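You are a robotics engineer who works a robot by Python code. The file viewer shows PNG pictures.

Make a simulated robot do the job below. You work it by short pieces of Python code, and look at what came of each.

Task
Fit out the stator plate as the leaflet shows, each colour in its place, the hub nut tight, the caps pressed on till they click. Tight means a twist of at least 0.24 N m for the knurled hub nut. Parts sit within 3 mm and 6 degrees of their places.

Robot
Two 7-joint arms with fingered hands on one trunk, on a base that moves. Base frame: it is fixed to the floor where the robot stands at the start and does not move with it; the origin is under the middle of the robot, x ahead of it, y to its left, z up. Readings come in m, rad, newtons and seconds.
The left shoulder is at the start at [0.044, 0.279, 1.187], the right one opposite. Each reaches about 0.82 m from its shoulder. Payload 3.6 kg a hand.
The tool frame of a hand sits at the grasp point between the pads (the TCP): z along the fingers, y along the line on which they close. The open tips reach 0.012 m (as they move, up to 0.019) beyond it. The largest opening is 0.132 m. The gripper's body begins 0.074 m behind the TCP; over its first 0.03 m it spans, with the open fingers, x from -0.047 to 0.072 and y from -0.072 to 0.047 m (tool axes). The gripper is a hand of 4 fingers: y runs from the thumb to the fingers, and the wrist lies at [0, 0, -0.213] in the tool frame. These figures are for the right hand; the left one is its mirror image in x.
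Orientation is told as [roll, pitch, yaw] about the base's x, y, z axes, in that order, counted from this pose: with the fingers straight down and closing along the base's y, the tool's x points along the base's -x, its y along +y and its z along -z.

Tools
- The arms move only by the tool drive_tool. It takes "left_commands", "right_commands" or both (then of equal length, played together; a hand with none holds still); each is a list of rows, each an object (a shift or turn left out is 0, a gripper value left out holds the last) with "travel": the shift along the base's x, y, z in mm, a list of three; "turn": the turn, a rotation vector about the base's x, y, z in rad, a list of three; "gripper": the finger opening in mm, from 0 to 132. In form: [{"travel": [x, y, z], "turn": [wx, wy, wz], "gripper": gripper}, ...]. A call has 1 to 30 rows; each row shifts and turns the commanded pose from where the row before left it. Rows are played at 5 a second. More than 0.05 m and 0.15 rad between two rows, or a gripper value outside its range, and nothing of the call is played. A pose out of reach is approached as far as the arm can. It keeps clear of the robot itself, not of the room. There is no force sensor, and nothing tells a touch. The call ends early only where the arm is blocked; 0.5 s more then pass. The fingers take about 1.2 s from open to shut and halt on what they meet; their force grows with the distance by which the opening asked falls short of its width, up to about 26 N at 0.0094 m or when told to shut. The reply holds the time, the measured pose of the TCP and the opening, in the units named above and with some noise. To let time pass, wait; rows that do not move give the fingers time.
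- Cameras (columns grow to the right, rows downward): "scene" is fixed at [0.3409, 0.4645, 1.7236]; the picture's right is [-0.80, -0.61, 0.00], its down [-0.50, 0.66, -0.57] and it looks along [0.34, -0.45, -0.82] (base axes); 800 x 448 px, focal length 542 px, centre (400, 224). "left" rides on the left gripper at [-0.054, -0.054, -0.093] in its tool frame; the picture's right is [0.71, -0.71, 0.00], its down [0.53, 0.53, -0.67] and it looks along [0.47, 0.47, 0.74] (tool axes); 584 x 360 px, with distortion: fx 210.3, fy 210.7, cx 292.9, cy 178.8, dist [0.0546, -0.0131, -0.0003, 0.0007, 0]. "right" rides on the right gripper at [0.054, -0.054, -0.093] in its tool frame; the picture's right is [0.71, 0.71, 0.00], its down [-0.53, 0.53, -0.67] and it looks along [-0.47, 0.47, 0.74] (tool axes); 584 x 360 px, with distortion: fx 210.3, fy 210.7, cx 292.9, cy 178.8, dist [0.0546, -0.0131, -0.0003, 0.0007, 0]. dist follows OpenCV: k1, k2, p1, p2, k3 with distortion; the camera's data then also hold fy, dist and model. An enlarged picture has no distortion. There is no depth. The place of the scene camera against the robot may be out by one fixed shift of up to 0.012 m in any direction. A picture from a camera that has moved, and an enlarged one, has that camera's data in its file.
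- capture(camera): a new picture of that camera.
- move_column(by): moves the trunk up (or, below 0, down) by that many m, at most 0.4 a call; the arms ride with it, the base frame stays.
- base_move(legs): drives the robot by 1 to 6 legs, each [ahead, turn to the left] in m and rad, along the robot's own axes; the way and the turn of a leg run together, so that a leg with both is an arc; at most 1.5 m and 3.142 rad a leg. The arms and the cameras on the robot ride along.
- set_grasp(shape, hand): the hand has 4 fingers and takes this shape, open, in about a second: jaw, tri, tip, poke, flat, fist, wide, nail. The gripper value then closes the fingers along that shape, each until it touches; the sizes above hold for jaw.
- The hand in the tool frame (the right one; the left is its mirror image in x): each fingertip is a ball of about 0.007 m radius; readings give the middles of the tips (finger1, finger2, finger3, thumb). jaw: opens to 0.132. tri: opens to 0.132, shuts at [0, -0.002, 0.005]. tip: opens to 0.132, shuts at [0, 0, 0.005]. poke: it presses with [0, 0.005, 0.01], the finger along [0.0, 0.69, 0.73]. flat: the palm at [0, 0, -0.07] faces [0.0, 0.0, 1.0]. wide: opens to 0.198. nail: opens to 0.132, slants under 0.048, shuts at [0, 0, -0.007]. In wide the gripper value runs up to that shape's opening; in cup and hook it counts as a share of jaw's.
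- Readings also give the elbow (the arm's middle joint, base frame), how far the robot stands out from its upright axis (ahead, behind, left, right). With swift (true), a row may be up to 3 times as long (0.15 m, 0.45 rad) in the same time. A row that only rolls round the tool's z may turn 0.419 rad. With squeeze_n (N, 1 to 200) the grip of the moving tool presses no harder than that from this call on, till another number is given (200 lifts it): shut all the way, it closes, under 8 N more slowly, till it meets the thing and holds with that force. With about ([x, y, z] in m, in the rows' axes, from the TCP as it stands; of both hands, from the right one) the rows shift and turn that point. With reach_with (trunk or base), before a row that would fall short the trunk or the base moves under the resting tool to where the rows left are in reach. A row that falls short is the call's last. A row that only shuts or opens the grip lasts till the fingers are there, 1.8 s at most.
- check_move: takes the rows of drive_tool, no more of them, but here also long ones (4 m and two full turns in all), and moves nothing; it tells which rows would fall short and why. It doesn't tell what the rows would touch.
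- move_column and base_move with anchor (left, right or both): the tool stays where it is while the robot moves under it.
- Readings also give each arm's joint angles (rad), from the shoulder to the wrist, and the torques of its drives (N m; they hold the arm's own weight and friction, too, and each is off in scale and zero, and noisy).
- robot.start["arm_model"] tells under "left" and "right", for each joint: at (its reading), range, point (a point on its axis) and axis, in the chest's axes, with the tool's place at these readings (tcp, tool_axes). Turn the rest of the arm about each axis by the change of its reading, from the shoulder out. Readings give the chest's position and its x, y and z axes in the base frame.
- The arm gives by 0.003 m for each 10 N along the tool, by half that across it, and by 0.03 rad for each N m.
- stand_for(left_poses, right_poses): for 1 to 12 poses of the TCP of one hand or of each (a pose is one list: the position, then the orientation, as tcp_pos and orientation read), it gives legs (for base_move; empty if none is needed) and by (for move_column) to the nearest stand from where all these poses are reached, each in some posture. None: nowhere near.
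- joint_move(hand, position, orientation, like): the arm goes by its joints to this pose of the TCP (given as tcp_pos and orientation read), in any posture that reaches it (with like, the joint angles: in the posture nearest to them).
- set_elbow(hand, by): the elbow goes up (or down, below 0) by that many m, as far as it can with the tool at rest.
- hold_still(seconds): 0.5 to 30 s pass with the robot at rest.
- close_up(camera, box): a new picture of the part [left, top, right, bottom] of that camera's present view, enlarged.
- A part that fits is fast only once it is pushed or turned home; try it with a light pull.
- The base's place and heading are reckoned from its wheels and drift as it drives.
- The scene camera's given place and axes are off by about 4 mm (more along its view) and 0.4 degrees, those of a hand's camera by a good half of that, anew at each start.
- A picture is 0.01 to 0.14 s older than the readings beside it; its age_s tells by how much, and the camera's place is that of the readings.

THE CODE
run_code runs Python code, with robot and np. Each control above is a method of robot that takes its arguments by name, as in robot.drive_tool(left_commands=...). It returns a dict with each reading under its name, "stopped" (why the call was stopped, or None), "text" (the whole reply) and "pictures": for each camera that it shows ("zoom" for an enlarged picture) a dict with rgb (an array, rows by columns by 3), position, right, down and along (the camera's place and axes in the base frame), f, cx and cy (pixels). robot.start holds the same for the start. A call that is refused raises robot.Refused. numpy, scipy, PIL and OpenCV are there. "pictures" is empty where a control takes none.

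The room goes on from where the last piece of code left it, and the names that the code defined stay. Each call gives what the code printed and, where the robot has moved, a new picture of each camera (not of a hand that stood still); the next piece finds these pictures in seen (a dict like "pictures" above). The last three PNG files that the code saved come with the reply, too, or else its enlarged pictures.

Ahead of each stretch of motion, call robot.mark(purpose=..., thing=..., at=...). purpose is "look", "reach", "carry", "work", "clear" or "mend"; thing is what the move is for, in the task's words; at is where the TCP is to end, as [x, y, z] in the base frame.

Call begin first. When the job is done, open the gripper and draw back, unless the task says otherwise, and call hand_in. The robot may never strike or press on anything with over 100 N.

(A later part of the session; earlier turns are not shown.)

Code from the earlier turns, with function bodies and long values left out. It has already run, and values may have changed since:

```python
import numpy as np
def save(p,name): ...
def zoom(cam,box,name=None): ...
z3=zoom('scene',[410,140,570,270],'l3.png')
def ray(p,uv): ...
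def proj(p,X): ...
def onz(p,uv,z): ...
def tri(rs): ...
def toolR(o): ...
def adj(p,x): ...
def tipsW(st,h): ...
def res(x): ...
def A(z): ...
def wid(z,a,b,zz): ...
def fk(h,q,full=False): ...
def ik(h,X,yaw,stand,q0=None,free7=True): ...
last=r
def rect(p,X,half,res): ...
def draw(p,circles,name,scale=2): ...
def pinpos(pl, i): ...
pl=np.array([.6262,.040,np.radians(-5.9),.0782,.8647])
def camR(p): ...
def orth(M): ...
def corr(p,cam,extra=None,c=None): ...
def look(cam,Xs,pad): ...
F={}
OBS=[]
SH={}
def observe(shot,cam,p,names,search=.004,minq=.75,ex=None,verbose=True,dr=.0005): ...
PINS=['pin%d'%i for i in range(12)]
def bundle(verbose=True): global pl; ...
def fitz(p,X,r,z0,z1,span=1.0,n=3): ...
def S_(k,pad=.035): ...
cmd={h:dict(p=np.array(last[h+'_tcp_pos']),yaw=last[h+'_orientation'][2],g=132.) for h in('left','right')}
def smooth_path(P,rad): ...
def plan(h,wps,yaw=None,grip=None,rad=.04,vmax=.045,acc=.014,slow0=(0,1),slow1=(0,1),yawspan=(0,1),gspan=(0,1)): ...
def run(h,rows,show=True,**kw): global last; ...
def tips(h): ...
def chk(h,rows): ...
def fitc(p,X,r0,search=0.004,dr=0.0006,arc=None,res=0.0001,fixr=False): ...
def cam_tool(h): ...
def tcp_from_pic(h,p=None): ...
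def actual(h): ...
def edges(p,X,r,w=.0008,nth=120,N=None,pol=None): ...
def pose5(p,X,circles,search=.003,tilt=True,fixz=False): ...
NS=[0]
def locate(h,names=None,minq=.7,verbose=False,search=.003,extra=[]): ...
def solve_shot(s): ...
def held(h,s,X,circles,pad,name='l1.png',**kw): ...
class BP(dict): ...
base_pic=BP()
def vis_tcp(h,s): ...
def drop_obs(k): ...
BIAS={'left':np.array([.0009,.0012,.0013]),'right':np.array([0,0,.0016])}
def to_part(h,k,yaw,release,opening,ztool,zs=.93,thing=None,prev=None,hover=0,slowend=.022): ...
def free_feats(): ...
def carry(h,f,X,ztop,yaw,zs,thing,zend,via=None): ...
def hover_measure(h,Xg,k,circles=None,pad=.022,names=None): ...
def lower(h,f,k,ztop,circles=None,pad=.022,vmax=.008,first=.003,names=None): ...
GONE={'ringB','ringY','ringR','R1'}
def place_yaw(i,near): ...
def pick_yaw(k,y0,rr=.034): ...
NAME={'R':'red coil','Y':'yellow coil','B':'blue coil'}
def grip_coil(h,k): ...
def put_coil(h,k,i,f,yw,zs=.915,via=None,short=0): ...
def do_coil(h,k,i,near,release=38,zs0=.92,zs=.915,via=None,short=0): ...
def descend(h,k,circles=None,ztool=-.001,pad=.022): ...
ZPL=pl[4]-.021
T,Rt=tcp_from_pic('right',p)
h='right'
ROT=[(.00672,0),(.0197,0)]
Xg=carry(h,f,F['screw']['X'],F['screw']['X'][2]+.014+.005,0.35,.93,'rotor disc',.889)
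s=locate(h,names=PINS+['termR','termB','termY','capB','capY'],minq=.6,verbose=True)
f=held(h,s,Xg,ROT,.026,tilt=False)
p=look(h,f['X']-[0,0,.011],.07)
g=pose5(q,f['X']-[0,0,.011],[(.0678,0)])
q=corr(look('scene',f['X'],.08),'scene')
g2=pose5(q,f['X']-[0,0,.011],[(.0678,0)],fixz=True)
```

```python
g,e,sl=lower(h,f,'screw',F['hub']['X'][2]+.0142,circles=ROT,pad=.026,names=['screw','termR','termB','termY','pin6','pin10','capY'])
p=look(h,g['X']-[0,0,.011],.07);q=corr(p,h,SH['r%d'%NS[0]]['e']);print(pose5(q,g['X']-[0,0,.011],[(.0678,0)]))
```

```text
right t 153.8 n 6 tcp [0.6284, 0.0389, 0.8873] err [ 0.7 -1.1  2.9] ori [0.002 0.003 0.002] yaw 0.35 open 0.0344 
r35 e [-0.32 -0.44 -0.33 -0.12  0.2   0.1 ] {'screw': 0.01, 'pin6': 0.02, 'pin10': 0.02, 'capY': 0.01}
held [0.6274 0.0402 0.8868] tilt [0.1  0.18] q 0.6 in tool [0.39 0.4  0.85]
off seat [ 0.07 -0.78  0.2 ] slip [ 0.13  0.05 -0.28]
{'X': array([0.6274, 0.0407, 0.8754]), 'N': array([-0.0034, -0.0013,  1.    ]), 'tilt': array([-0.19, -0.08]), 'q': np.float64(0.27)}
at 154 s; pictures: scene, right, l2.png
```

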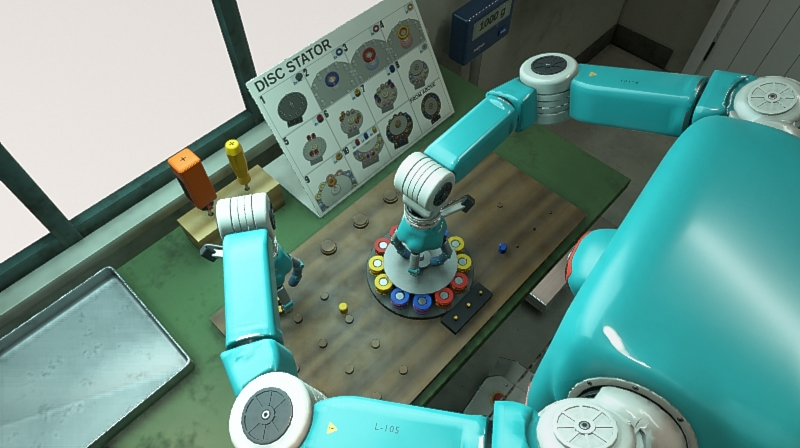

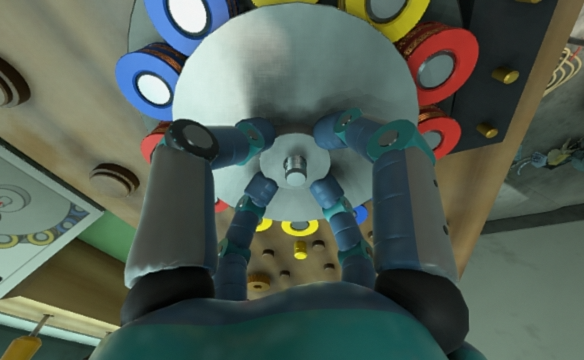

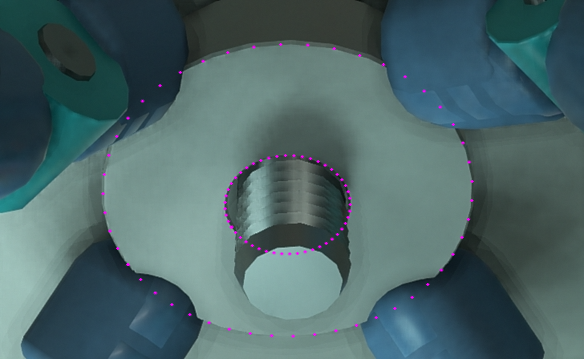

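```python
h='right';c0=cmd[h]['p'].copy();cmd[h]['g']=52
tg=np.array([.545,-.20,.93])
rows=[{'gripper':52}]+plan(h,[[c0[0],c0[1],.93],tg],yaw=np.radians(38.6),grip=30,rad=[(.03,.05)],slow0=(.012,.012),yawspan=(.25,.95),gspan=(.4,.9))
assert chk(h,rows);robot.mark(purpose='clear',thing='rotor disc',at=tg.tolist());run(h,rows)
q=corr(look('scene',F['hub']['X'],.075),'scene');save(q,'l2.png')
Xr=F['hub']['X']+[0,0,.014]
print(pose5(q,Xr-[0,0,.011],[(.0678,0)],fixz=True),fitc(q,Xr,.0197,search=.002))
h='left';NUT=[(.018,0),(.0065,0)];NAME['nut']='hub nut'
f=held(h,None,F['nut']['X'],NUT,.024,search=.004)
d=toolR([0,0,cmd[h]['yaw']])@(f['tool']-[0,0,.0015]);print(d)
assert abs(d[2]+.04)<.004 and np.abs(d[:2]).max()<.004
robot.mark(purpose='reach',thing='hub nut',at=(cmd[h]['p']+d).tolist())
run(h,plan(h,[cmd[h]['p']+d],vmax=.018,acc=.009)+[{'gripper':0}],squeeze_n=16);print(tips(h),last['left_joint angles'])
f=held(h,None,f['X'],NUT,.024)
```

```text
every row is in reach
right t 157.2 n 11 tcp [0.5441, -0.2011, 0.9308] err [-0.9 -1.1  0.8] ori [ 0.    -0.001  0.006] yaw 0.67 open 0.0294 
{'X': array([0.6275, 0.0405, 0.8754]), 'N': array([ 0.0048, -0.0019,  1.    ]), 'tilt': array([ 0.27, -0.11]), 'q': np.float64(0.59)} {'X': array([0.6273, 0.0406, 0.8864]), 'r': np.float64(0.01964591134071866), 'rms': np.float64(5.555042571335368e-05), 'q': np.float64(0.8854166666666666)}
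held [0.7817 0.2483 0.852 ] tilt [0.56 0.28] q 0.76 in tool [ 0.68  1.27 42.45]
[-0.0014 -0.0003 -0.041 ]
left t 159.6 n 5 tcp [0.7824, 0.249, 0.8513] err [0.5 1.2 0.3] ori [ 0.002 -0.005  0.001] yaw 1.3 open 0.0312 
[[-22.8   0.1   4.4]
 [ -0.7  20.8   5.5]
 [ 19.6   0.2   4.9]
 [ -0.1 -21.6   4.7]] [1.107, 0.698, -1.04, 1.23, -1.874, 1.515, 0.415]
held [0.7816 0.2506 0.8525] tilt [ 0.6  -0.31] q 0.51 in tool [-0.54  0.28 -0.51]
at 160 s; pictures: scene, right, left, l2.png, l1.png
```

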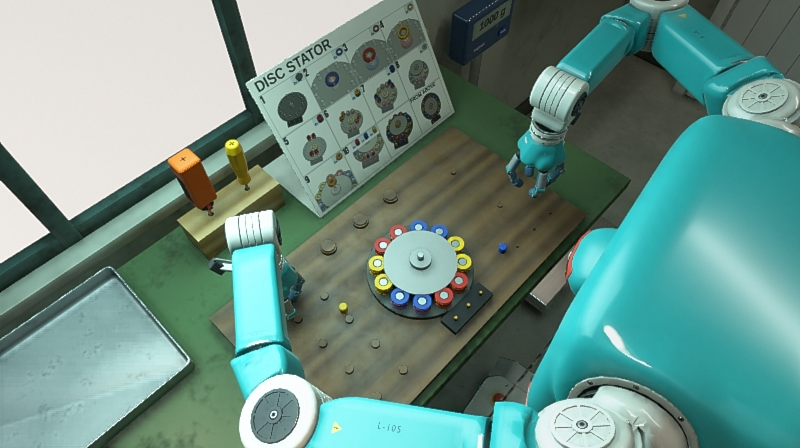

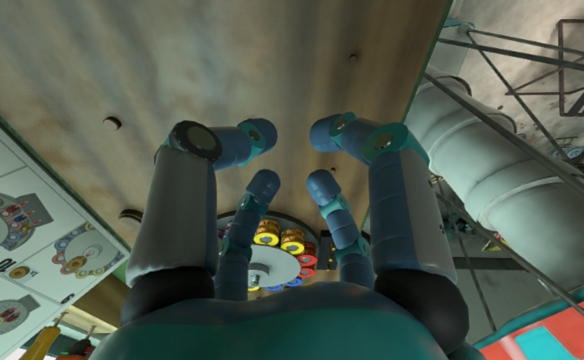

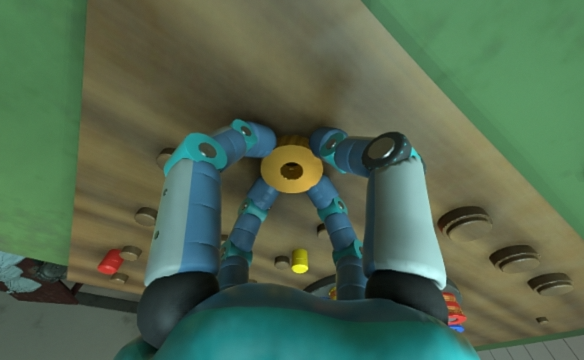

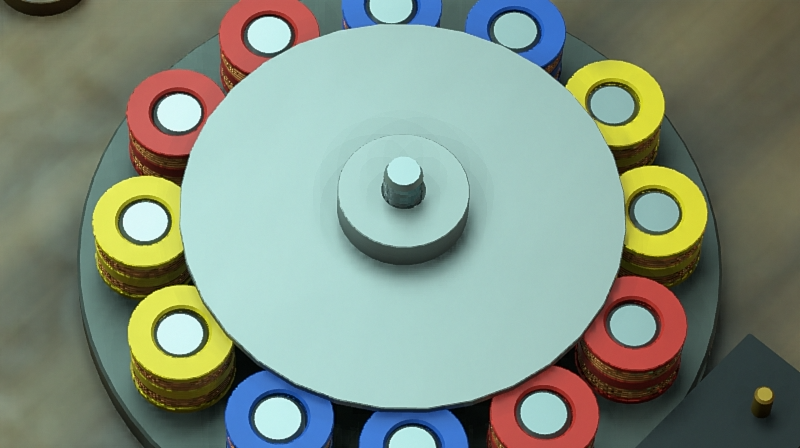

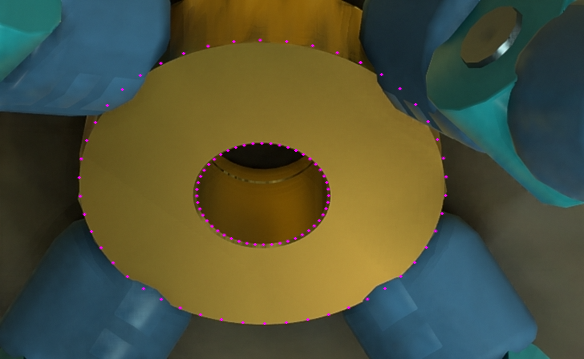

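```python
q=corr(look(h,f['X'],.024),h);f0=pose5(q,f['X'],[(.018,0)],tilt=False);print(f0)
for r0,dz in[(.0068,0),(.0065,-.0003)]:print(fitc(q,f0['X']+[0,0,dz],r0,search=.0003,dr=0))
NUT=[(.018,0)]
f=held(h,None,f['X'],NUT,.024,tilt=False);GONE.add('nut')
print(ik('left',[.627,.04,.91],2.85,(.23,0,0,0),q0=np.array(last['left_joint angles'])))
Xg=carry(h,f,F['screw']['X'],F['screw']['X'][2]+.010+.004,2.85,.928,'hub nut',.897)
print(last['left_joint angles'])
F['rotorP']=dict(X=np.array([.6274,.0406,.8864]),r=.01965,c='rotor')
def nut_state(Xg,name='l1.png',names=None):
    s=locate(h,names=names or PINS+['screw','termR','termB','termY'],minq=.6)
    n=len([o for o in OBS if o['s']==s])
    if n: print('vis-cmd',((vis_tcp(h,s)[0]-cmd[h]['p'])*1000).round(2))
    f=held(h,s,Xg,NUT,.024,name=name,tilt=False);f['n']=n;f['s']=s
    print('nut bottom under screw top',round((F['screw']['X'][2]-f['X'][2]+.010)*1000,2),'xy',((F['screw']['X']-f['X'])[:2]*1000).round(2));return f
f=nut_state(Xg)
print(pose5(corr(look(h,f['X'],.024),h,SH[f['s']]['e']),f['X'],NUT))
q=corr(look('scene',f['X'],.04),'scene');print(pose5(q,f['X'],NUT,fixz=True,tilt=False));save(q,'l2.png')
```

```text
{'X': array([0.7812, 0.2505, 0.8522]), 'N': array([-0., -0.,  1.]), 'tilt': array([-0., -0.]), 'q': np.float64(0.73)}
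{'X': array([0.7812, 0.2505, 0.8522]), 'r': np.float64(0.006764019408720586), 'rms': np.float64(1.966426804452778e-05), 'q': np.float64(0.84375)}
{'X': array([0.7812, 0.2505, 0.8519]), 'r': np.float64(0.00650928268530663), 'rms': np.float64(4.2368129370768775e-05), 'q': np.float64(0.5833333333333334)}
held [0.7812 0.2505 0.8522] tilt [-0. -0.] q 0.72 in tool [-0.31  0.67 -0.23]
(array([ 1.3713,  0.4969, -1.2995,  1.7511, -1.7295,  1.5295,  2.7892]), np.float64(0.003418445976614171), np.float64(0.4776563182060529))
every row is in reach
left t 163.5 n 17 tcp [0.6283, 0.0403, 0.9136] err [1.2 0.6 2.5] ori [-0.003 -0.001 -0.002] yaw 2.85 open 0.031 
[1.19, 0.412, -1.066, 1.744, -1.892, 1.763, 2.73]
l36 e [ 0.01  0.31 -0.62 -0.04  0.15  0.43] {'pin1': 0.01, 'pin2': 0.02, 'pin5': 0.03, 'pin6': 0.01, 'pin11': 0.01, 'termR': 0.02}
vis-cmd [0.56 1.28 2.14]
held [0.6273 0.0404 0.9135] tilt [ 0. -0.] q 0.68 in tool [-0.17  0.74 -0.25]
nut bottom under screw top -5.16 xy [0.03 0.63]
{'X': array([0.6273, 0.0405, 0.9137]), 'N': array([ 0.0032, -0.0033,  1.    ]), 'tilt': array([ 0.18, -0.19]), 'q': np.float64(0.71)}
{'X': array([0.6274, 0.0407, 0.9135]), 'N': array([ 0., -0.,  1.]), 'tilt': array([ 0., -0.]), 'q': np.float64(0.23)}
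at 163 s; pictures: scene, left, l1.png, l2.png
```

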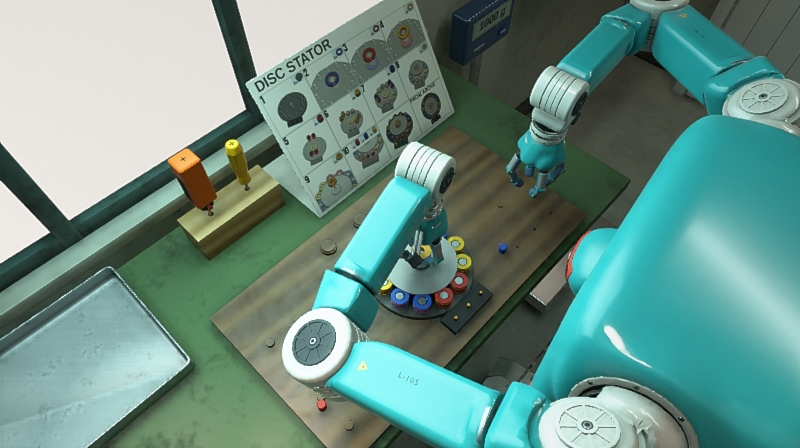

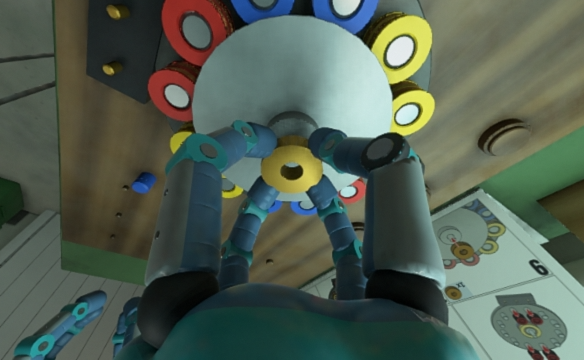

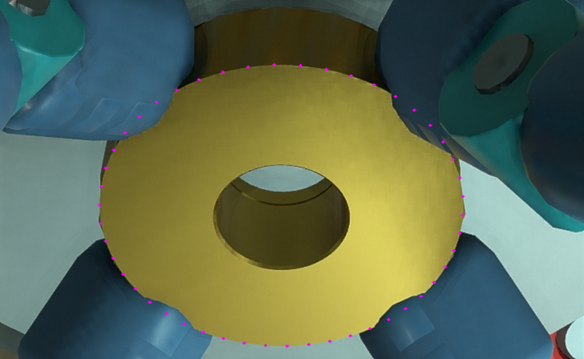

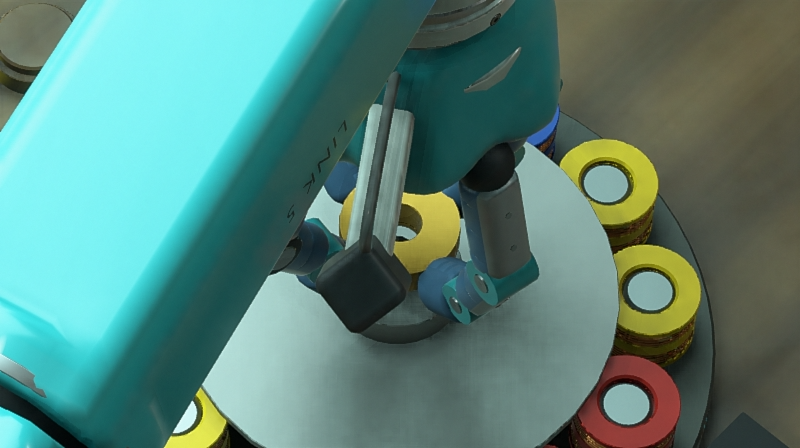

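```python
d=F['screw']['X']-f['X']
tq0=np.array(last['left_joint torques'])
run(h,[{'travel':[d[0]*1000,d[1]*800,-2.5]},{'travel':[0,0,-3]},{'travel':[0,0,-2.5]},{'travel':[0,0,-1.5]}])
print(tq0,last['left_joint torques'])
f=nut_state(f['X']+[d[0],d[1],-.008])
```

```text
left t 164.8 n 4 tcp [0.6285, 0.0402, 0.9039] err [ 1.3 -0.   2.3] ori [-0.003  0.004 -0.001] yaw 2.85 open 0.0307 
[13.23  2.37  5.57  2.97 -0.12 -0.05  0.22] [12.78, 3.21, 4.43, 2.82, 0.5, 0.61, 0.13]
l37 e [-0.97  0.42 -0.06 -0.27  0.98  0.61] {'pin1': 0.02, 'pin2': 0.03, 'pin5': 0.01, 'pin6': 0.02, 'pin10': 0.02, 'pin11': 0.01, 'termR': 0.01}
vis-cmd [0.97 0.37 2.67]
held [0.628  0.0398 0.9047] tilt [ 0. -0.] q 0.7 in tool [ 0.1   0.84 -0.38]
nut bottom under screw top 3.68 xy [-0.64  1.21]
at 165 s; pictures: scene, left, l1.png
```

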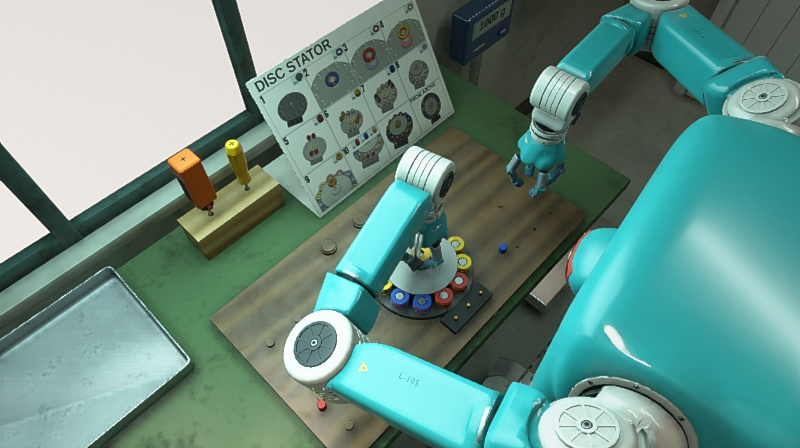

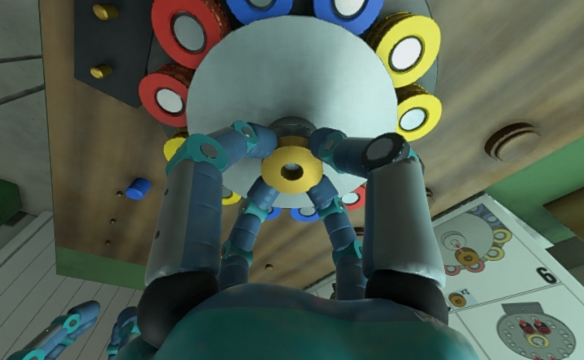

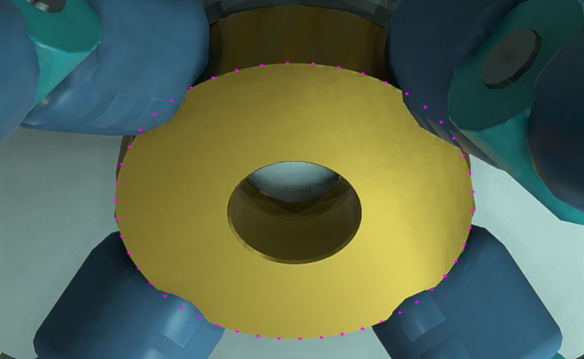

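```python
run(h,[{'travel':[-.5,1.0,-1.2]},{'travel':[0,0,-1.8]}])
print(last['left_joint torques'])
f=nut_state(f['X']+[-.0005,.001,-.002])
```

```text
left t 165.7 n 2 tcp [0.6283, 0.0403, 0.9035] err [ 1.6 -0.9  4.9] ori [-0.001  0.006 -0.001] yaw 2.85 open 0.0307 
[10.18, 3.3, 2.15, 2.37, 0.8, 0.83, 0.14]
l38 e [ 0.88  0.74 -0.65  0.45 -0.24 -0.3 ] {'pin1': 0.01, 'pin2': 0.01, 'pin5': 0.03, 'pin6': 0.01, 'pin10': 0.01, 'pin11': 0.02, 'termR': 0.02}
vis-cmd [ 1.34 -0.56  5.31]
held [0.628  0.0398 0.9048] tilt [ 0. -0.] q 0.7 in tool [ 0.22  0.86 -0.8 ]
nut bottom under screw top 3.61 xy [-0.61  1.19]
at 166 s; pictures: scene, l1.png
```

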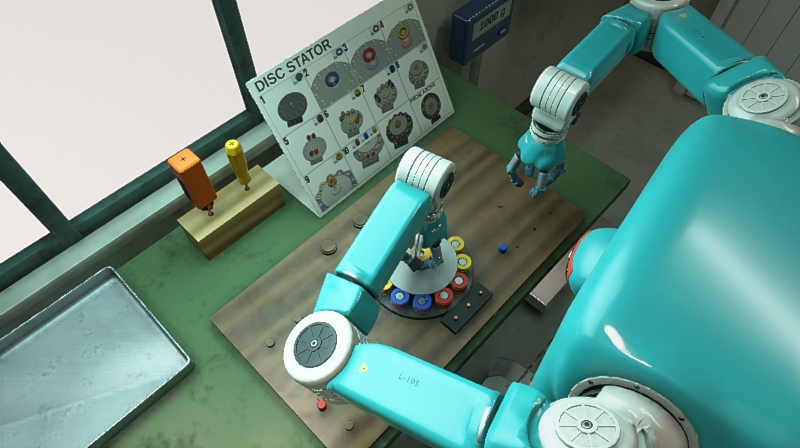

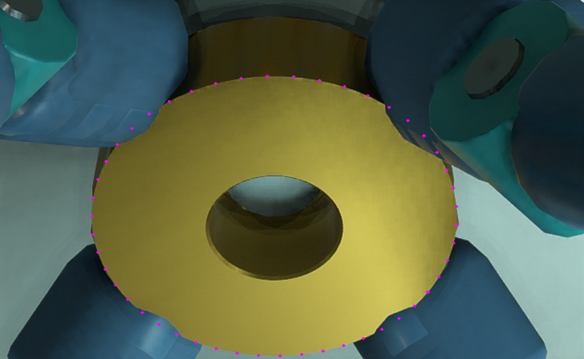

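```python
base_pic.pop('right',None)
sr=locate('right',names=PINS+['capB','termR'],minq=.6)
p=look('right',f['X'],.03);qr=corr(p,'right',SH[sr]['e'])
g=fitc(qr,f['X'],.018,search=.004,dr=.0005);print(g)
draw(qr,[(f['X'],.018),(g['X'],g['r'])],'l2.png',2)
ql=corr(look('left',f['X'],.012),'left',SH[f['s']]['e'])
draw(ql,[(F['screw']['X'],.005),(f['X'],.00676)],'l1.png',2)
U=lambda q,X:(q['position'],(X-q['position'])/np.linalg.norm(X-q['position']))
print(tri([U(ql,f['X']),U(qr,g['X'])]))
```

```text
r39 e [ 0.83 -0.13  0.29  1.08 -0.21  0.73] {'pin4': 0.04, 'pin5': 0.06, 'pin6': 0.04, 'pin7': 0.05, 'pin8': 0.03}
{'X': array([0.6273, 0.0402, 0.9048]), 'r': np.float64(0.017732702745917532), 'rms': np.float64(5.229072433644401e-05), 'q': np.float64(0.23958333333333334)}
(array([0.6275, 0.0401, 0.9049]), [np.float64(0.00032730889864945135), np.float64(0.0003273088986497131)])
at 166 s; pictures: l2.png, l1.png
```

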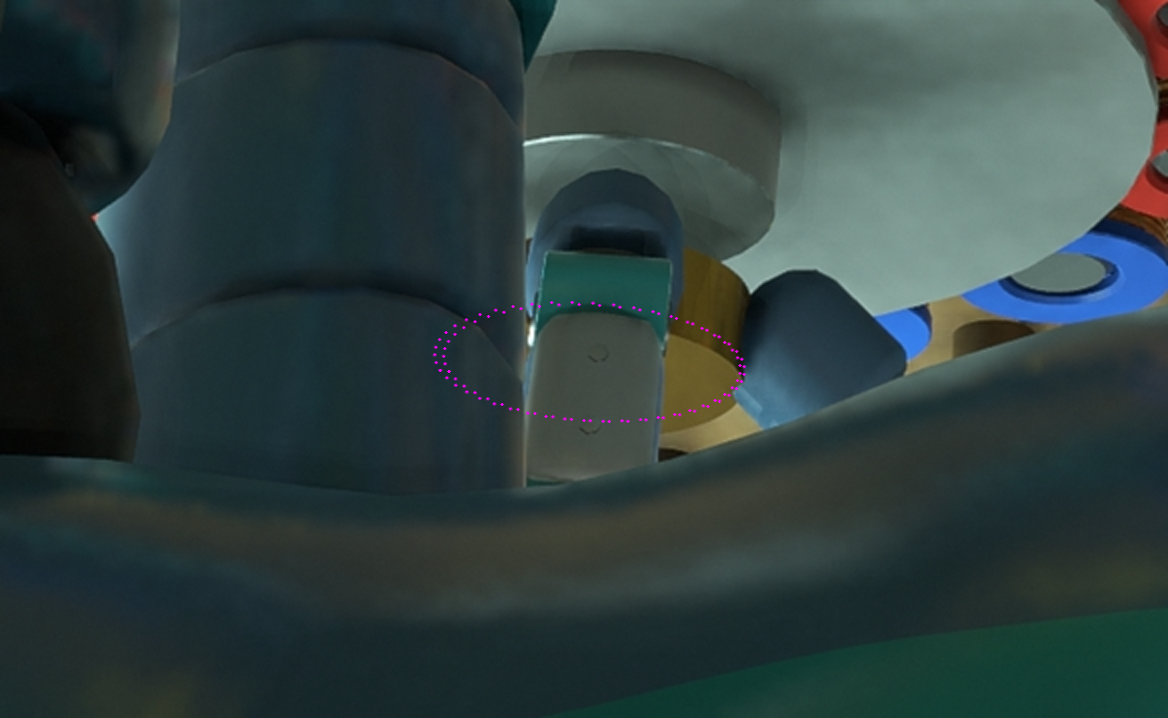

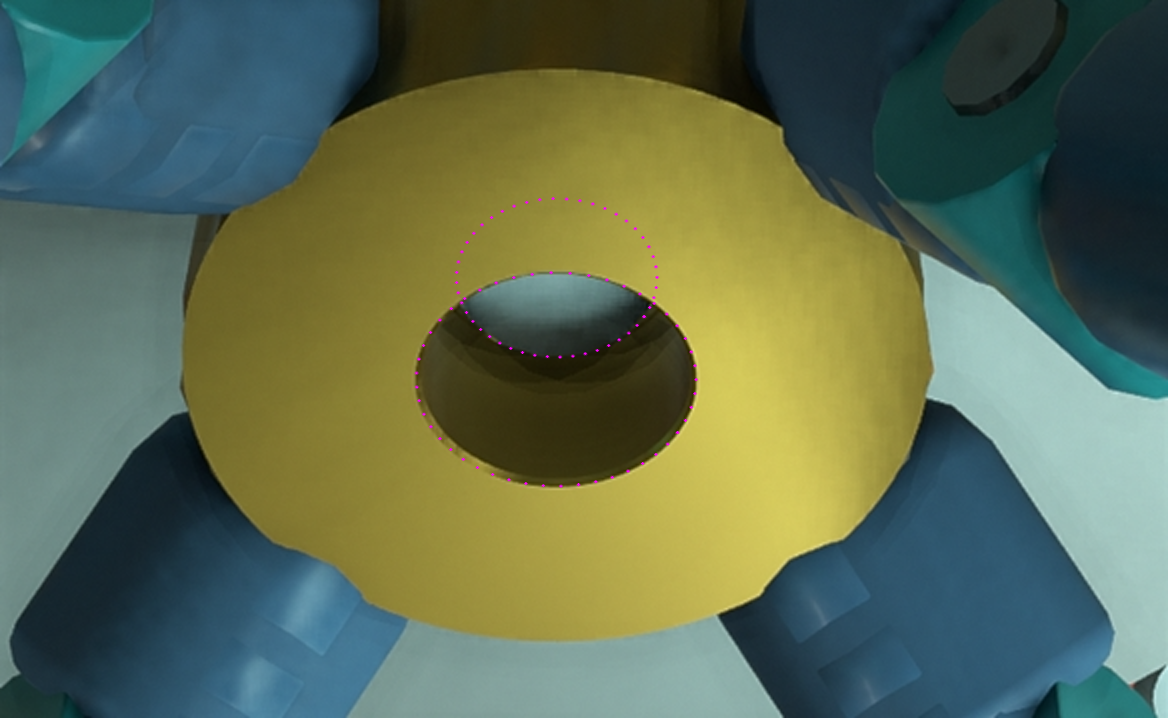

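```python
o=ql['position'];v=f['X']-o;t=((F['screw']['X']-o)[:2]@v[:2])/(v[:2]@v[:2]);print(t,o+t*v)
NUT=[(.018*t,0)]
f=nut_state(o+t*v)
print(f['tool']*1000,cmd[h])
def nut_z(f):
    ob=[o for o in OBS if o['s']==f['s']][0]
    return f['X'][2]
def turn_rows(ang,dz,tool,n,bias):
    """turn about the screw's axis, the TCP kept so that the nut stays on it"""
    rows=[];p=cmd[h]['p'].copy();y=cmd[h]['yaw'];z0=p[2];y0=y
    w=np.ones(n);w[0]=.6;w[-1]=.6;cs=np.cumsum(w)/w.sum()
    for i in range(n):
        yn=y0+ang*cs[i];pn=F['screw']['X']-toolR([0,0,yn])@tool-bias;pn[2]=z0+dz*cs[i]
        rows.append({'travel':((pn-p)*1000).tolist(),'turn':[0,0,yn-y]});p=pn;y=yn
    return rows
BN=np.array([.0006,.0015,0])
rows=turn_rows(-2.1,0,f['tool'],15,BN);print([np.round(r['travel'],2) for r in rows[:3]],max(abs(r['turn'][2]) for r in rows))
assert chk(h,rows)
robot.mark(purpose='work',thing='hub nut',at=[.6274,.041,.897])
z0=f['X'][2];run(h,rows);print(last['left_joint torques'],last['left_joint angles'])
f=nut_state(f['X']-[0,0,.001]);print('advance',(z0-f['X'][2])*1000)
```

```text
0.983074288620968 [0.6273 0.041  0.9063]
l40 e [ 0.88  0.74 -0.65  0.44 -0.25 -0.3 ] {'pin1': 0.01, 'pin2': 0.01, 'pin5': 0.03, 'pin6': 0.01, 'pin10': 0.01, 'pin11': 0.01, 'termR': 0.02}
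vis-cmd [ 1.34 -0.56  5.31]
held [0.6273 0.041  0.9063] tilt [ 0. -0.] q 0.74 in tool [-0.71 -0.07 -2.35]
nut bottom under screw top 2.07 xy [0.01 0.04]
[-0.7118 -0.0715 -2.3457] {'p': array([0.6267, 0.0412, 0.8986]), 'yaw': 2.8500000000000005, 'g': 0}
[array([ 0.72, -2.08,  0.  ]), array([-0.06, -0.09,  0.  ]), array([-0.07, -0.08,  0.  ])] 0.14788732394366222
every row is in reach
left t 169.2 n 15 tcp [0.6267, 0.0391, 0.904] err [0.5 0.  5.4] ori [-0.006 -0.004  0.001] yaw 0.75 open 0.0307 
[12.13, 3.04, 3.83, 2.22, 0.1, -0.29, 0.03] [1.321, 0.476, -1.258, 1.749, -1.782, 1.569, 0.681]
l41 e [ 0.07 -0.25 -1.37 -0.73  0.95  0.2 ] {'pin1': 0.01, 'pin2': 0.04, 'pin6': 0.03, 'pin7': 0.02, 'pin9': 0.01, 'pin10': 0.04}
vis-cmd [0.25 1.33 4.71]
held [0.6273 0.0409 0.9056] tilt [-0. -0.] q 0.7 in tool [-0.99 -0.17 -2.29]
nut bottom under screw top 2.73 xy [0.09 0.05]
advance 0.6545998319263946
at 169 s; pictures: scene, left, l1.png
```

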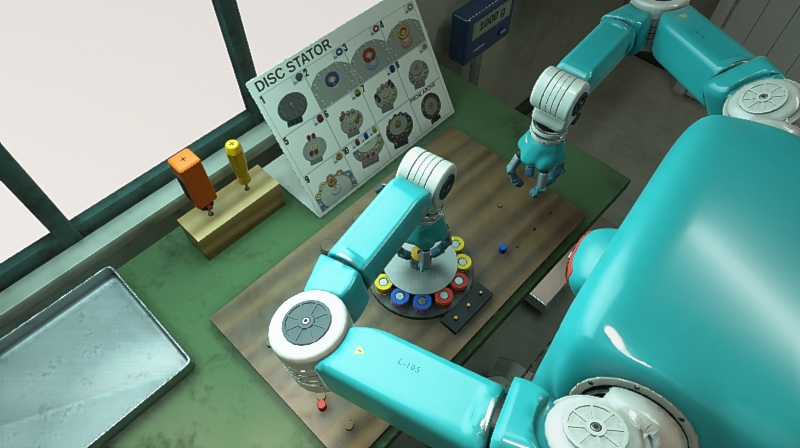

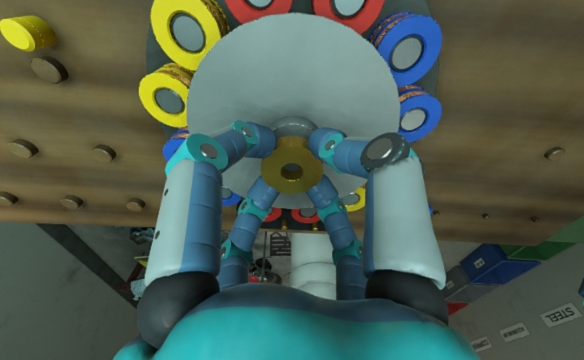

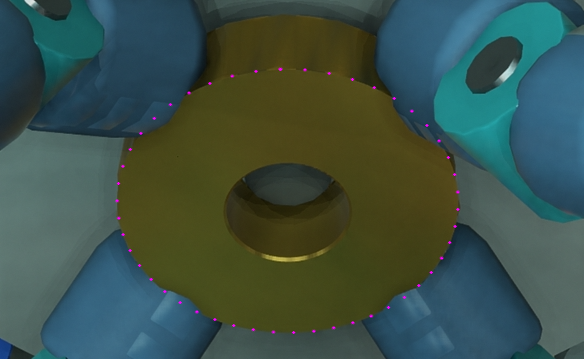

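```python
def roll_rows(ang,shift0=(0,0,0),shift1=(0,0,0),top=.40):
    sg=np.sign(ang);a=abs(ang)-2*.14-2*.28;n=int(np.ceil(a/top))
    A_=[.14,.28]+[a/n]*n+[.28,.14];rows=[{'turn':[0,0,float(sg*x)]} for x in A_]
    rows[0]['travel']=[float(x*1000) for x in shift0];rows[-1]['travel']=[float(x*1000) for x in shift1]
    return rows
y0=cmd[h]['yaw'];y1=-2.75
m=np.mean([toolR([0,0,y])@f['tool'] for y in np.linspace(y0,y1,20)],0)
pn=F['screw']['X']-m-BN;sh=pn-cmd[h]['p'];sh[2]=.0005;print(sh)
rows=roll_rows(y1-y0,sh);assert chk(h,rows)
z0=f['X'][2];run(h,rows);print(last['left_joint torques'],last['left_joint angles'])
f=nut_state(f['X']-[0,0,.001]);print('advance',(z0-f['X'][2])*1000)
```

```text
[0.0004 0.0009 0.0005]
every row is in reach
left t 171.9 n 11 tcp [0.6282, 0.0412, 0.9024] err [1.6 1.2 3.3] ori [0.003 0.005 0.006] yaw -2.75 open 0.0307 
[12.83, 1.99, 4.42, 2.32, 0.59, -0.23, 0.11] [1.461, 0.511, -1.424, 1.749, -1.67, 1.41, -2.791]
l42 e [0.62 0.56 0.1  0.26 0.55 1.46] {'pin3': 0.01, 'pin4': 0.01, 'pin6': 0.01, 'pin7': 0.02, 'pin8': 0.02, 'pin11': 0.03}
vis-cmd [1.59 1.17 3.32]
held [0.6272 0.041  0.9049] tilt [ 0. -0.] q 0.62 in tool [-0.86 -0.21 -2.45]
nut bottom under screw top 3.46 xy [ 0.11 -0.02]
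advance 0.7328848307388558
at 172 s; pictures: scene, left, l1.png
```

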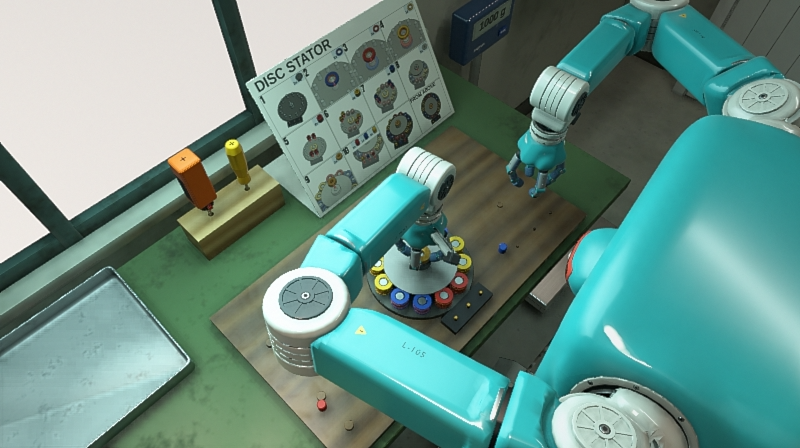

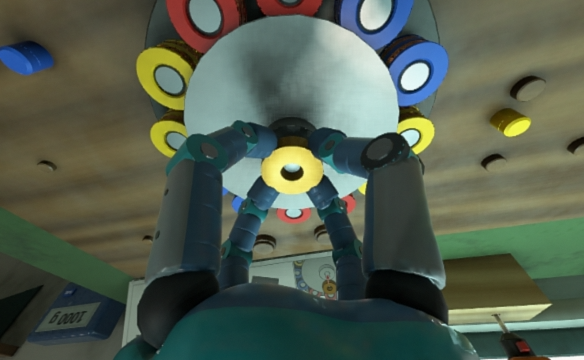

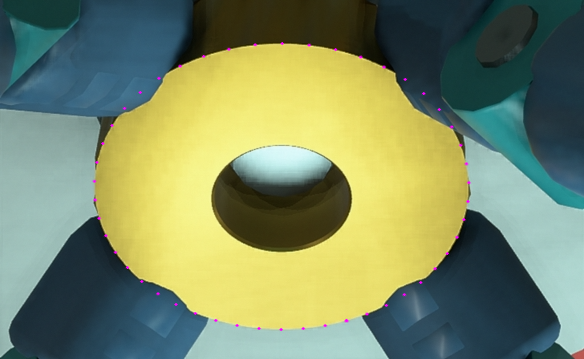

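```python
BN=np.array([.0008,.0013,.0021]);YA,YB=2.93,-2.80
def rewind(ztool):
    pn=np.r_[F['screw']['X'][:2],f['X'][2]+ztool]-BN;sh=pn-cmd[h]['p']
    rows=[{'gripper':46}]+roll_rows(YA-cmd[h]['yaw'],sh,top=.415)+[{'gripper':0}]
    return rows
def stroke(ztool=0.,adv=.0015):
    global f
    rows=rewind(ztool);assert chk(h,rows);run(h,rows,squeeze_n=16)
    assert .026<last[h+'_opening']<.038
    rows=roll_rows(YB-cmd[h]['yaw'],(0,0,-adv*.7),(0,0,-adv*.3));assert chk(h,rows)
    z0=f['X'][2];run(h,rows);print(last['left_joint torques'],last['left_joint angles'][6])
    f=nut_state(f['X']-[0,0,adv]);print('advance',round((z0-f['X'][2])*1000,2),'gap',round((f['X'][2]-.8964)*1000,2))
    return z0-f['X'][2]
a=stroke()
if a>.001: a=stroke()
```

```text
every row is in reach
left t 177.8 n 18 tcp [0.6263, 0.0408, 0.9042] err [-0.3  1.1  1.4] ori [0.003 0.001 0.002] yaw 2.93 open 0.032 
every row is in reach
left t 181.7 n 17 tcp [0.6269, 0.0408, 0.9019] err [0.3 1.1 0.6] ori [0.    0.    0.002] yaw -2.8 open 0.0325 
[13.88, 3.79, 5.75, 1.95, 0.37, 0.1, 0.11] -2.845
l43 e [ 0.32 -0.35  0.79  0.36  1.27  0.08] {'pin2': 0.02, 'pin3': 0.03, 'pin4': 0.02, 'pin6': 0.03, 'pin7': 0.03, 'pin11': 0.05}
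vis-cmd [0.53 0.99 0.91]
held [0.6273 0.041  0.9033] tilt [ 0. -0.] q 0.62 in tool [ 0.29 -0.27 -1.07]
nut bottom under screw top 5.08 xy [ 0.09 -0.05]
advance 1.62 gap 6.89
every row is in reach
left t 187.7 n 18 tcp [0.6266, 0.041, 0.9018] err [0.  1.3 0.6] ori [ 0.002 -0.001  0.002] yaw 2.93 open 0.0307 
every row is in reach
left t 191.5 n 17 tcp [0.6274, 0.0392, 0.9003] err [ 0.8 -0.5  0.6] ori [0.    0.005 0.002] yaw -2.8 open 0.0312 
[14.53, 4.25, 5.14, 0.84, -0.1, 0.48, 0.05] -2.843
l44 e [ 1.44  0.34  0.66  0.72 -0.3   0.44] {'pin2': 0.03, 'pin3': 0.03, 'pin4': 0.01, 'pin6': 0.01, 'pin7': 0.02, 'pin11': 0.02, 'screw': 0.01}
vis-cmd [0.32 0.95 0.72]
held [0.6273 0.041  0.9017] tilt [ 0. -0.] q 0.59 in tool [ 0.52 -0.24 -1.27]
nut bottom under screw top 6.69 xy [ 0.08 -0.05]
advance 1.61 gap 5.28
at 191 s; pictures: scene, left, l1.png
```

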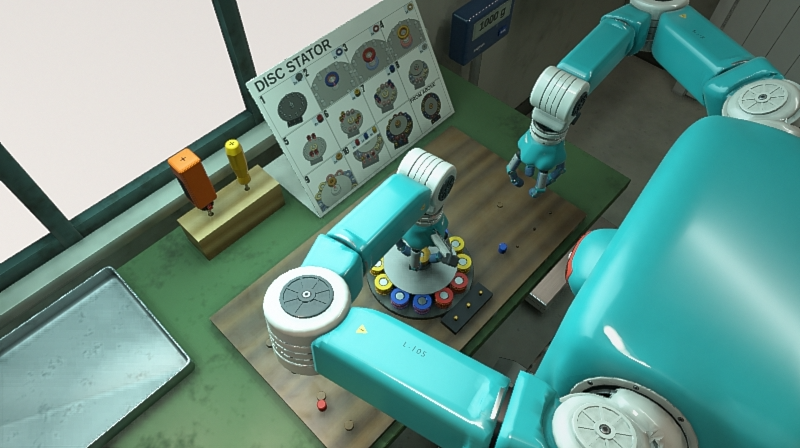

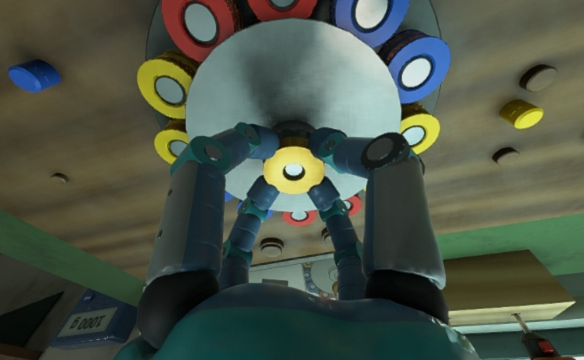

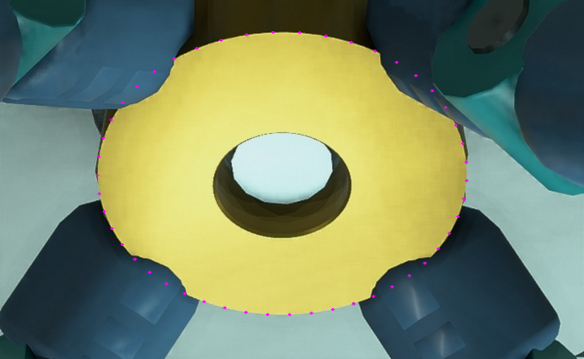

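```python
BN=np.array([.0006,.0011,.0009])
a=stroke(.0005,.0016)
if a>.0013: a=stroke(.0012,.0016)
base_pic.pop('right',None)
sr=locate('right',names=PINS+['capB','termR'],minq=.6)
qr=corr(look('right',f['X']-[0,0,.01],.03),'right',SH[sr]['e'])
draw(qr,[(f['X'],.0177),(f['X']-[0,0,.01],.0177),(np.array([.6274,.0406,.8864]),.0197)],'l2.png',2);
```

```text
every row is in reach
left t 197.2 n 18 tcp [0.6269, 0.0407, 0.903] err [0.1 0.8 1.7] ori [ 0.    -0.003  0.003] yaw 2.93 open 0.0319 
every row is in reach
left t 201.1 n 17 tcp [0.6275, 0.0409, 0.9009] err [0.7 1.  1.2] ori [-0.002 -0.002 -0.001] yaw -2.8 open 0.0314 
[14.38, 4.99, 6.47, 0.35, -0.46, -0.03, 0.05] -2.854
l45 e [-0.35  1.04  0.08  0.79  0.56  0.17] {'pin2': 0.03, 'pin3': 0.0, 'pin4': 0.01, 'pin6': 0.01, 'pin7': 0.02, 'pin8': 0.04, 'pin11': 0.01, 'screw': 0.01}
vis-cmd [0.14 0.94 0.87]
held [0.6273 0.041  0.9   ] tilt [ 0. -0.] q 0.59 in tool [ 0.48 -0.02  0.54]
nut bottom under screw top 8.36 xy [ 0.01 -0.02]
advance 1.67 gap 3.6
every row is in reach
left t 206.8 n 18 tcp [0.6271, 0.0406, 0.9014] err [0.3 0.7 1.1] ori [ 0.002 -0.002 -0.001] yaw 2.93 open 0.0312 
every row is in reach
left t 210.6 n 17 tcp [0.6265, 0.0412, 0.8996] err [-0.3  1.3  0.9] ori [-0.002  0.001  0.031] yaw -2.8 open 0.0303 
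[15.06, 2.19, 6.64, 2.09, -0.22, -0.48, -0.92] -2.817
l46 e [-0.85  0.66 -0.71 -6.12 -0.76  0.58] {'pin2': 0.2, 'pin3': 0.16, 'pin4': 0.09, 'pin6': 0.17, 'pin7': 0.3, 'pin11': 0.7, 'screw': 0.6}
vis-cmd [0.82 1.97 2.05]
held [0.6273 0.0404 0.8986] tilt [0. 0.] q 0.59 in tool [-0.36  0.34  1.1 ]
nut bottom under screw top 9.72 xy [0.06 0.57]
advance 1.36 gap 2.25
r47 e [ 0.98 -0.2   0.36  1.   -0.6   1.42] {'pin4': 0.06, 'pin5': 0.04, 'pin6': 0.03, 'pin7': 0.06, 'pin8': 0.03}
at 233 s; pictures: scene, l1.png, l2.png
```

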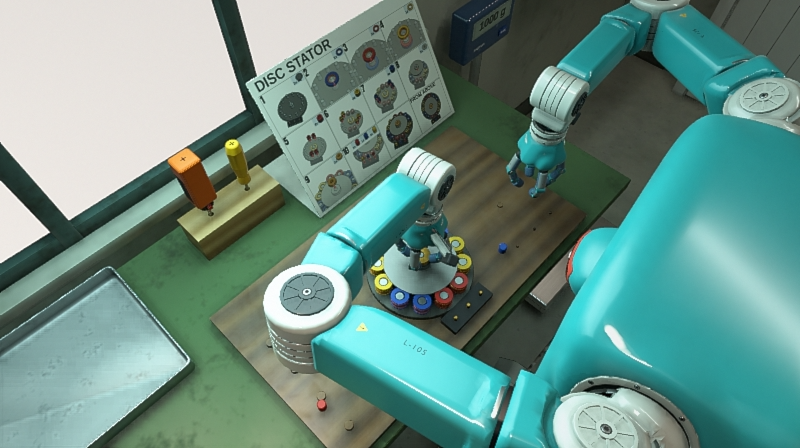

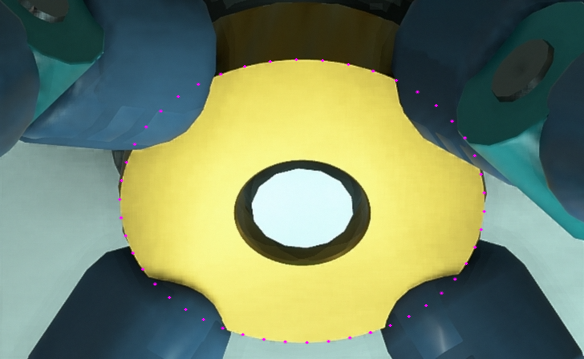

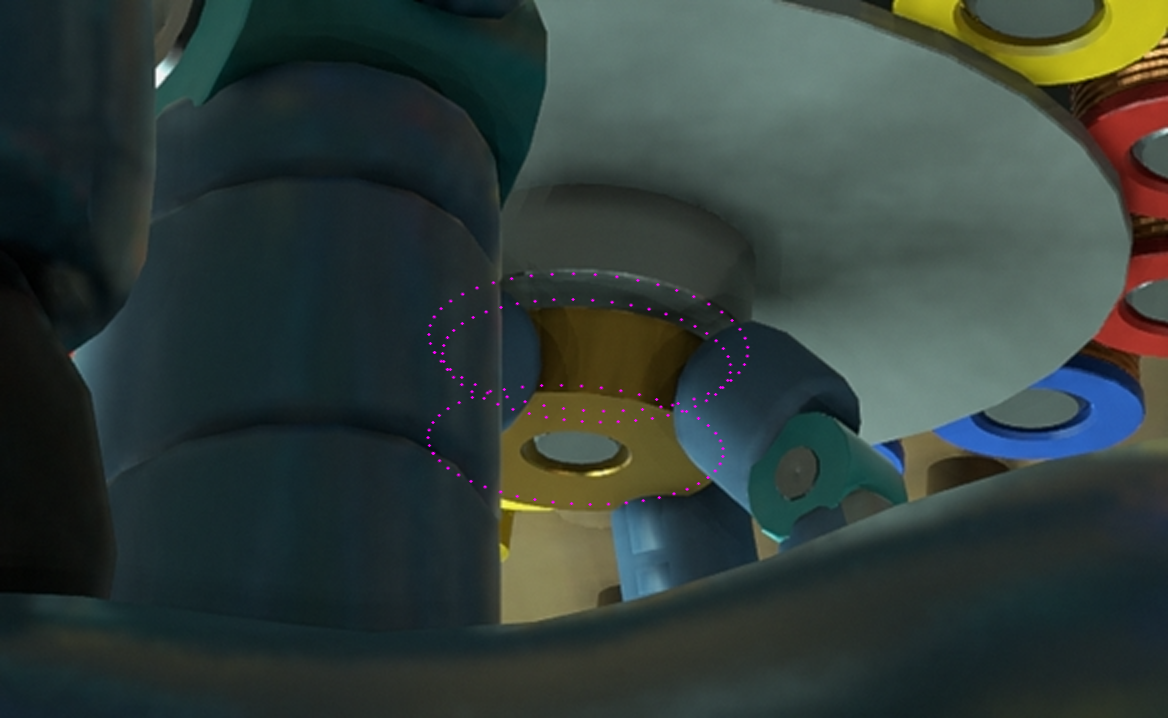

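```python
r=robot.hold_still(seconds=0.5);last=r;base_pic.clear()
print(r['left_joint torques'],r['left_orientation'],r['left_opening'],r['left_fingertips'],r['left_tcp_pos'])
f=nut_state(f['X'])
print('nut top over boss',(f['X'][2]-.8864)*1000)
```

```text
[14.52, 2.77, 6.04, 1.64, -0.08, -0.36, -0.32] [-0.004, 0.001, -2.781] 0.0304 [[-0.0211, -0.0004, 0.0048], [-0.0006, 0.0223, 0.0053], [0.0211, 0.0003, 0.0047], [0.0003, -0.0211, 0.0049]] [0.6266, 0.041, 0.8996]
l48 e [ 0.27  0.79  0.96 -0.22  0.27  3.  ] {'pin2': 0.05, 'pin3': 0.03, 'pin4': 0.01, 'pin6': 0.02, 'pin7': 0.02, 'pin11': 0.01, 'screw': 0.03}
vis-cmd [0.68 1.46 1.68]
held [0.6273 0.041  0.8992] tilt [ 0. -0.] q 0.58 in tool [-0.24  0.34  1.15]
nut bottom under screw top 9.14 xy [ 0.05 -0.  ]
nut top over boss 12.824050157796085
at 248 s; pictures: scene, l1.png
```

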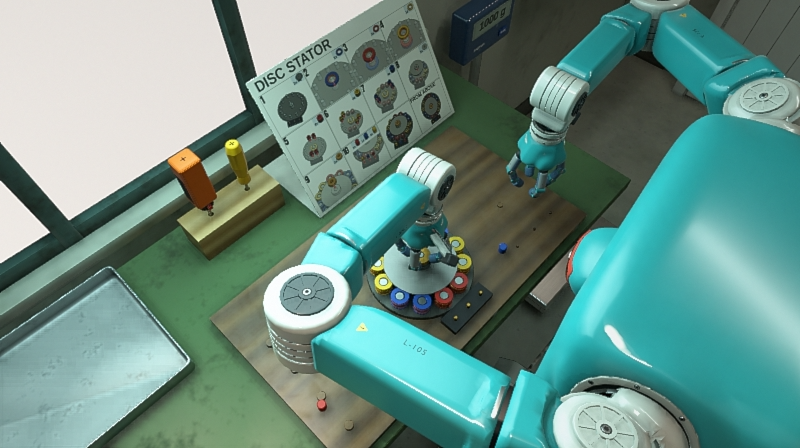

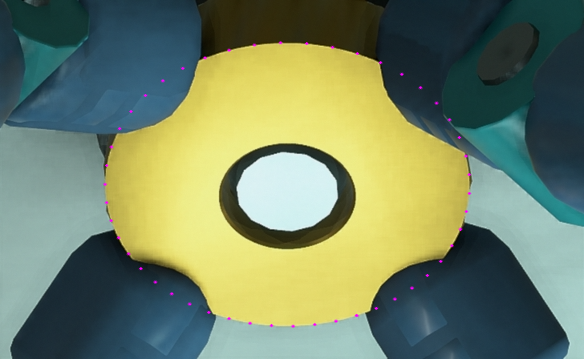

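```python
CAP=[(.006,0)];NAME.update(capR='red cap',capB='blue cap',capY='yellow cap')
BIAS['left']=np.array([.0005,.0015,.0015])
print(F['capR']['X'],F['capB']['X'],F['capY']['X'],[F[k]['X'] for k in('termR','termB','termY')])
to_part('left','capR',np.radians(-98),46,30,-.002,zs=.935,thing='red cap')
p=look(h,F['capR']['X']-[0,0,.005],.014);q=corr(p,h)
f=held(h,None,F['capR']['X'],CAP,.014,tilt=False)
print(fitz(q,f['X'],.0075,f['X'][2]-.022,f['X'][2]+.001,n=5))
print(fitc(q,f['X']-[0,0,.0015],.0075,search=.0005,dr=.0003))
save(p,'l2.png')
```

```text
[0.6028 0.3394 0.8575] [ 0.5279 -0.0911  0.8575] [0.6873 0.1888 0.8575] [array([0.5083, 0.0202, 0.8624]), array([0.5121, 0.0539, 0.8624]), array([0.5159, 0.0877, 0.8624])]
every row is in reach
left t 256.3 n 17 tcp [0.6028, 0.3396, 0.8547] err [0.5 1.7 0.7] ori [-0.002 -0.002  0.001] yaw -1.71 open 0.0289 
held [0.6036 0.3388 0.8573] tilt [-0. -0.] q 0.87 in tool [-0.78 -0.14 -2.86]
[(np.float64(0.8401), np.float64(0.06)), (np.float64(0.8408), np.float64(0.19)), (np.float64(0.8502), np.float64(0.15)), (np.float64(0.8507), np.float64(0.15)), (np.float64(0.8558), np.float64(0.31))]
{'X': array([0.6036, 0.3387, 0.8558]), 'r': np.float64(0.0074279458953897155), 'rms': np.float64(2.5313961729532322e-05), 'q': np.float64(0.9375)}
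at 256 s; pictures: scene, left, l1.png, l2.png
```

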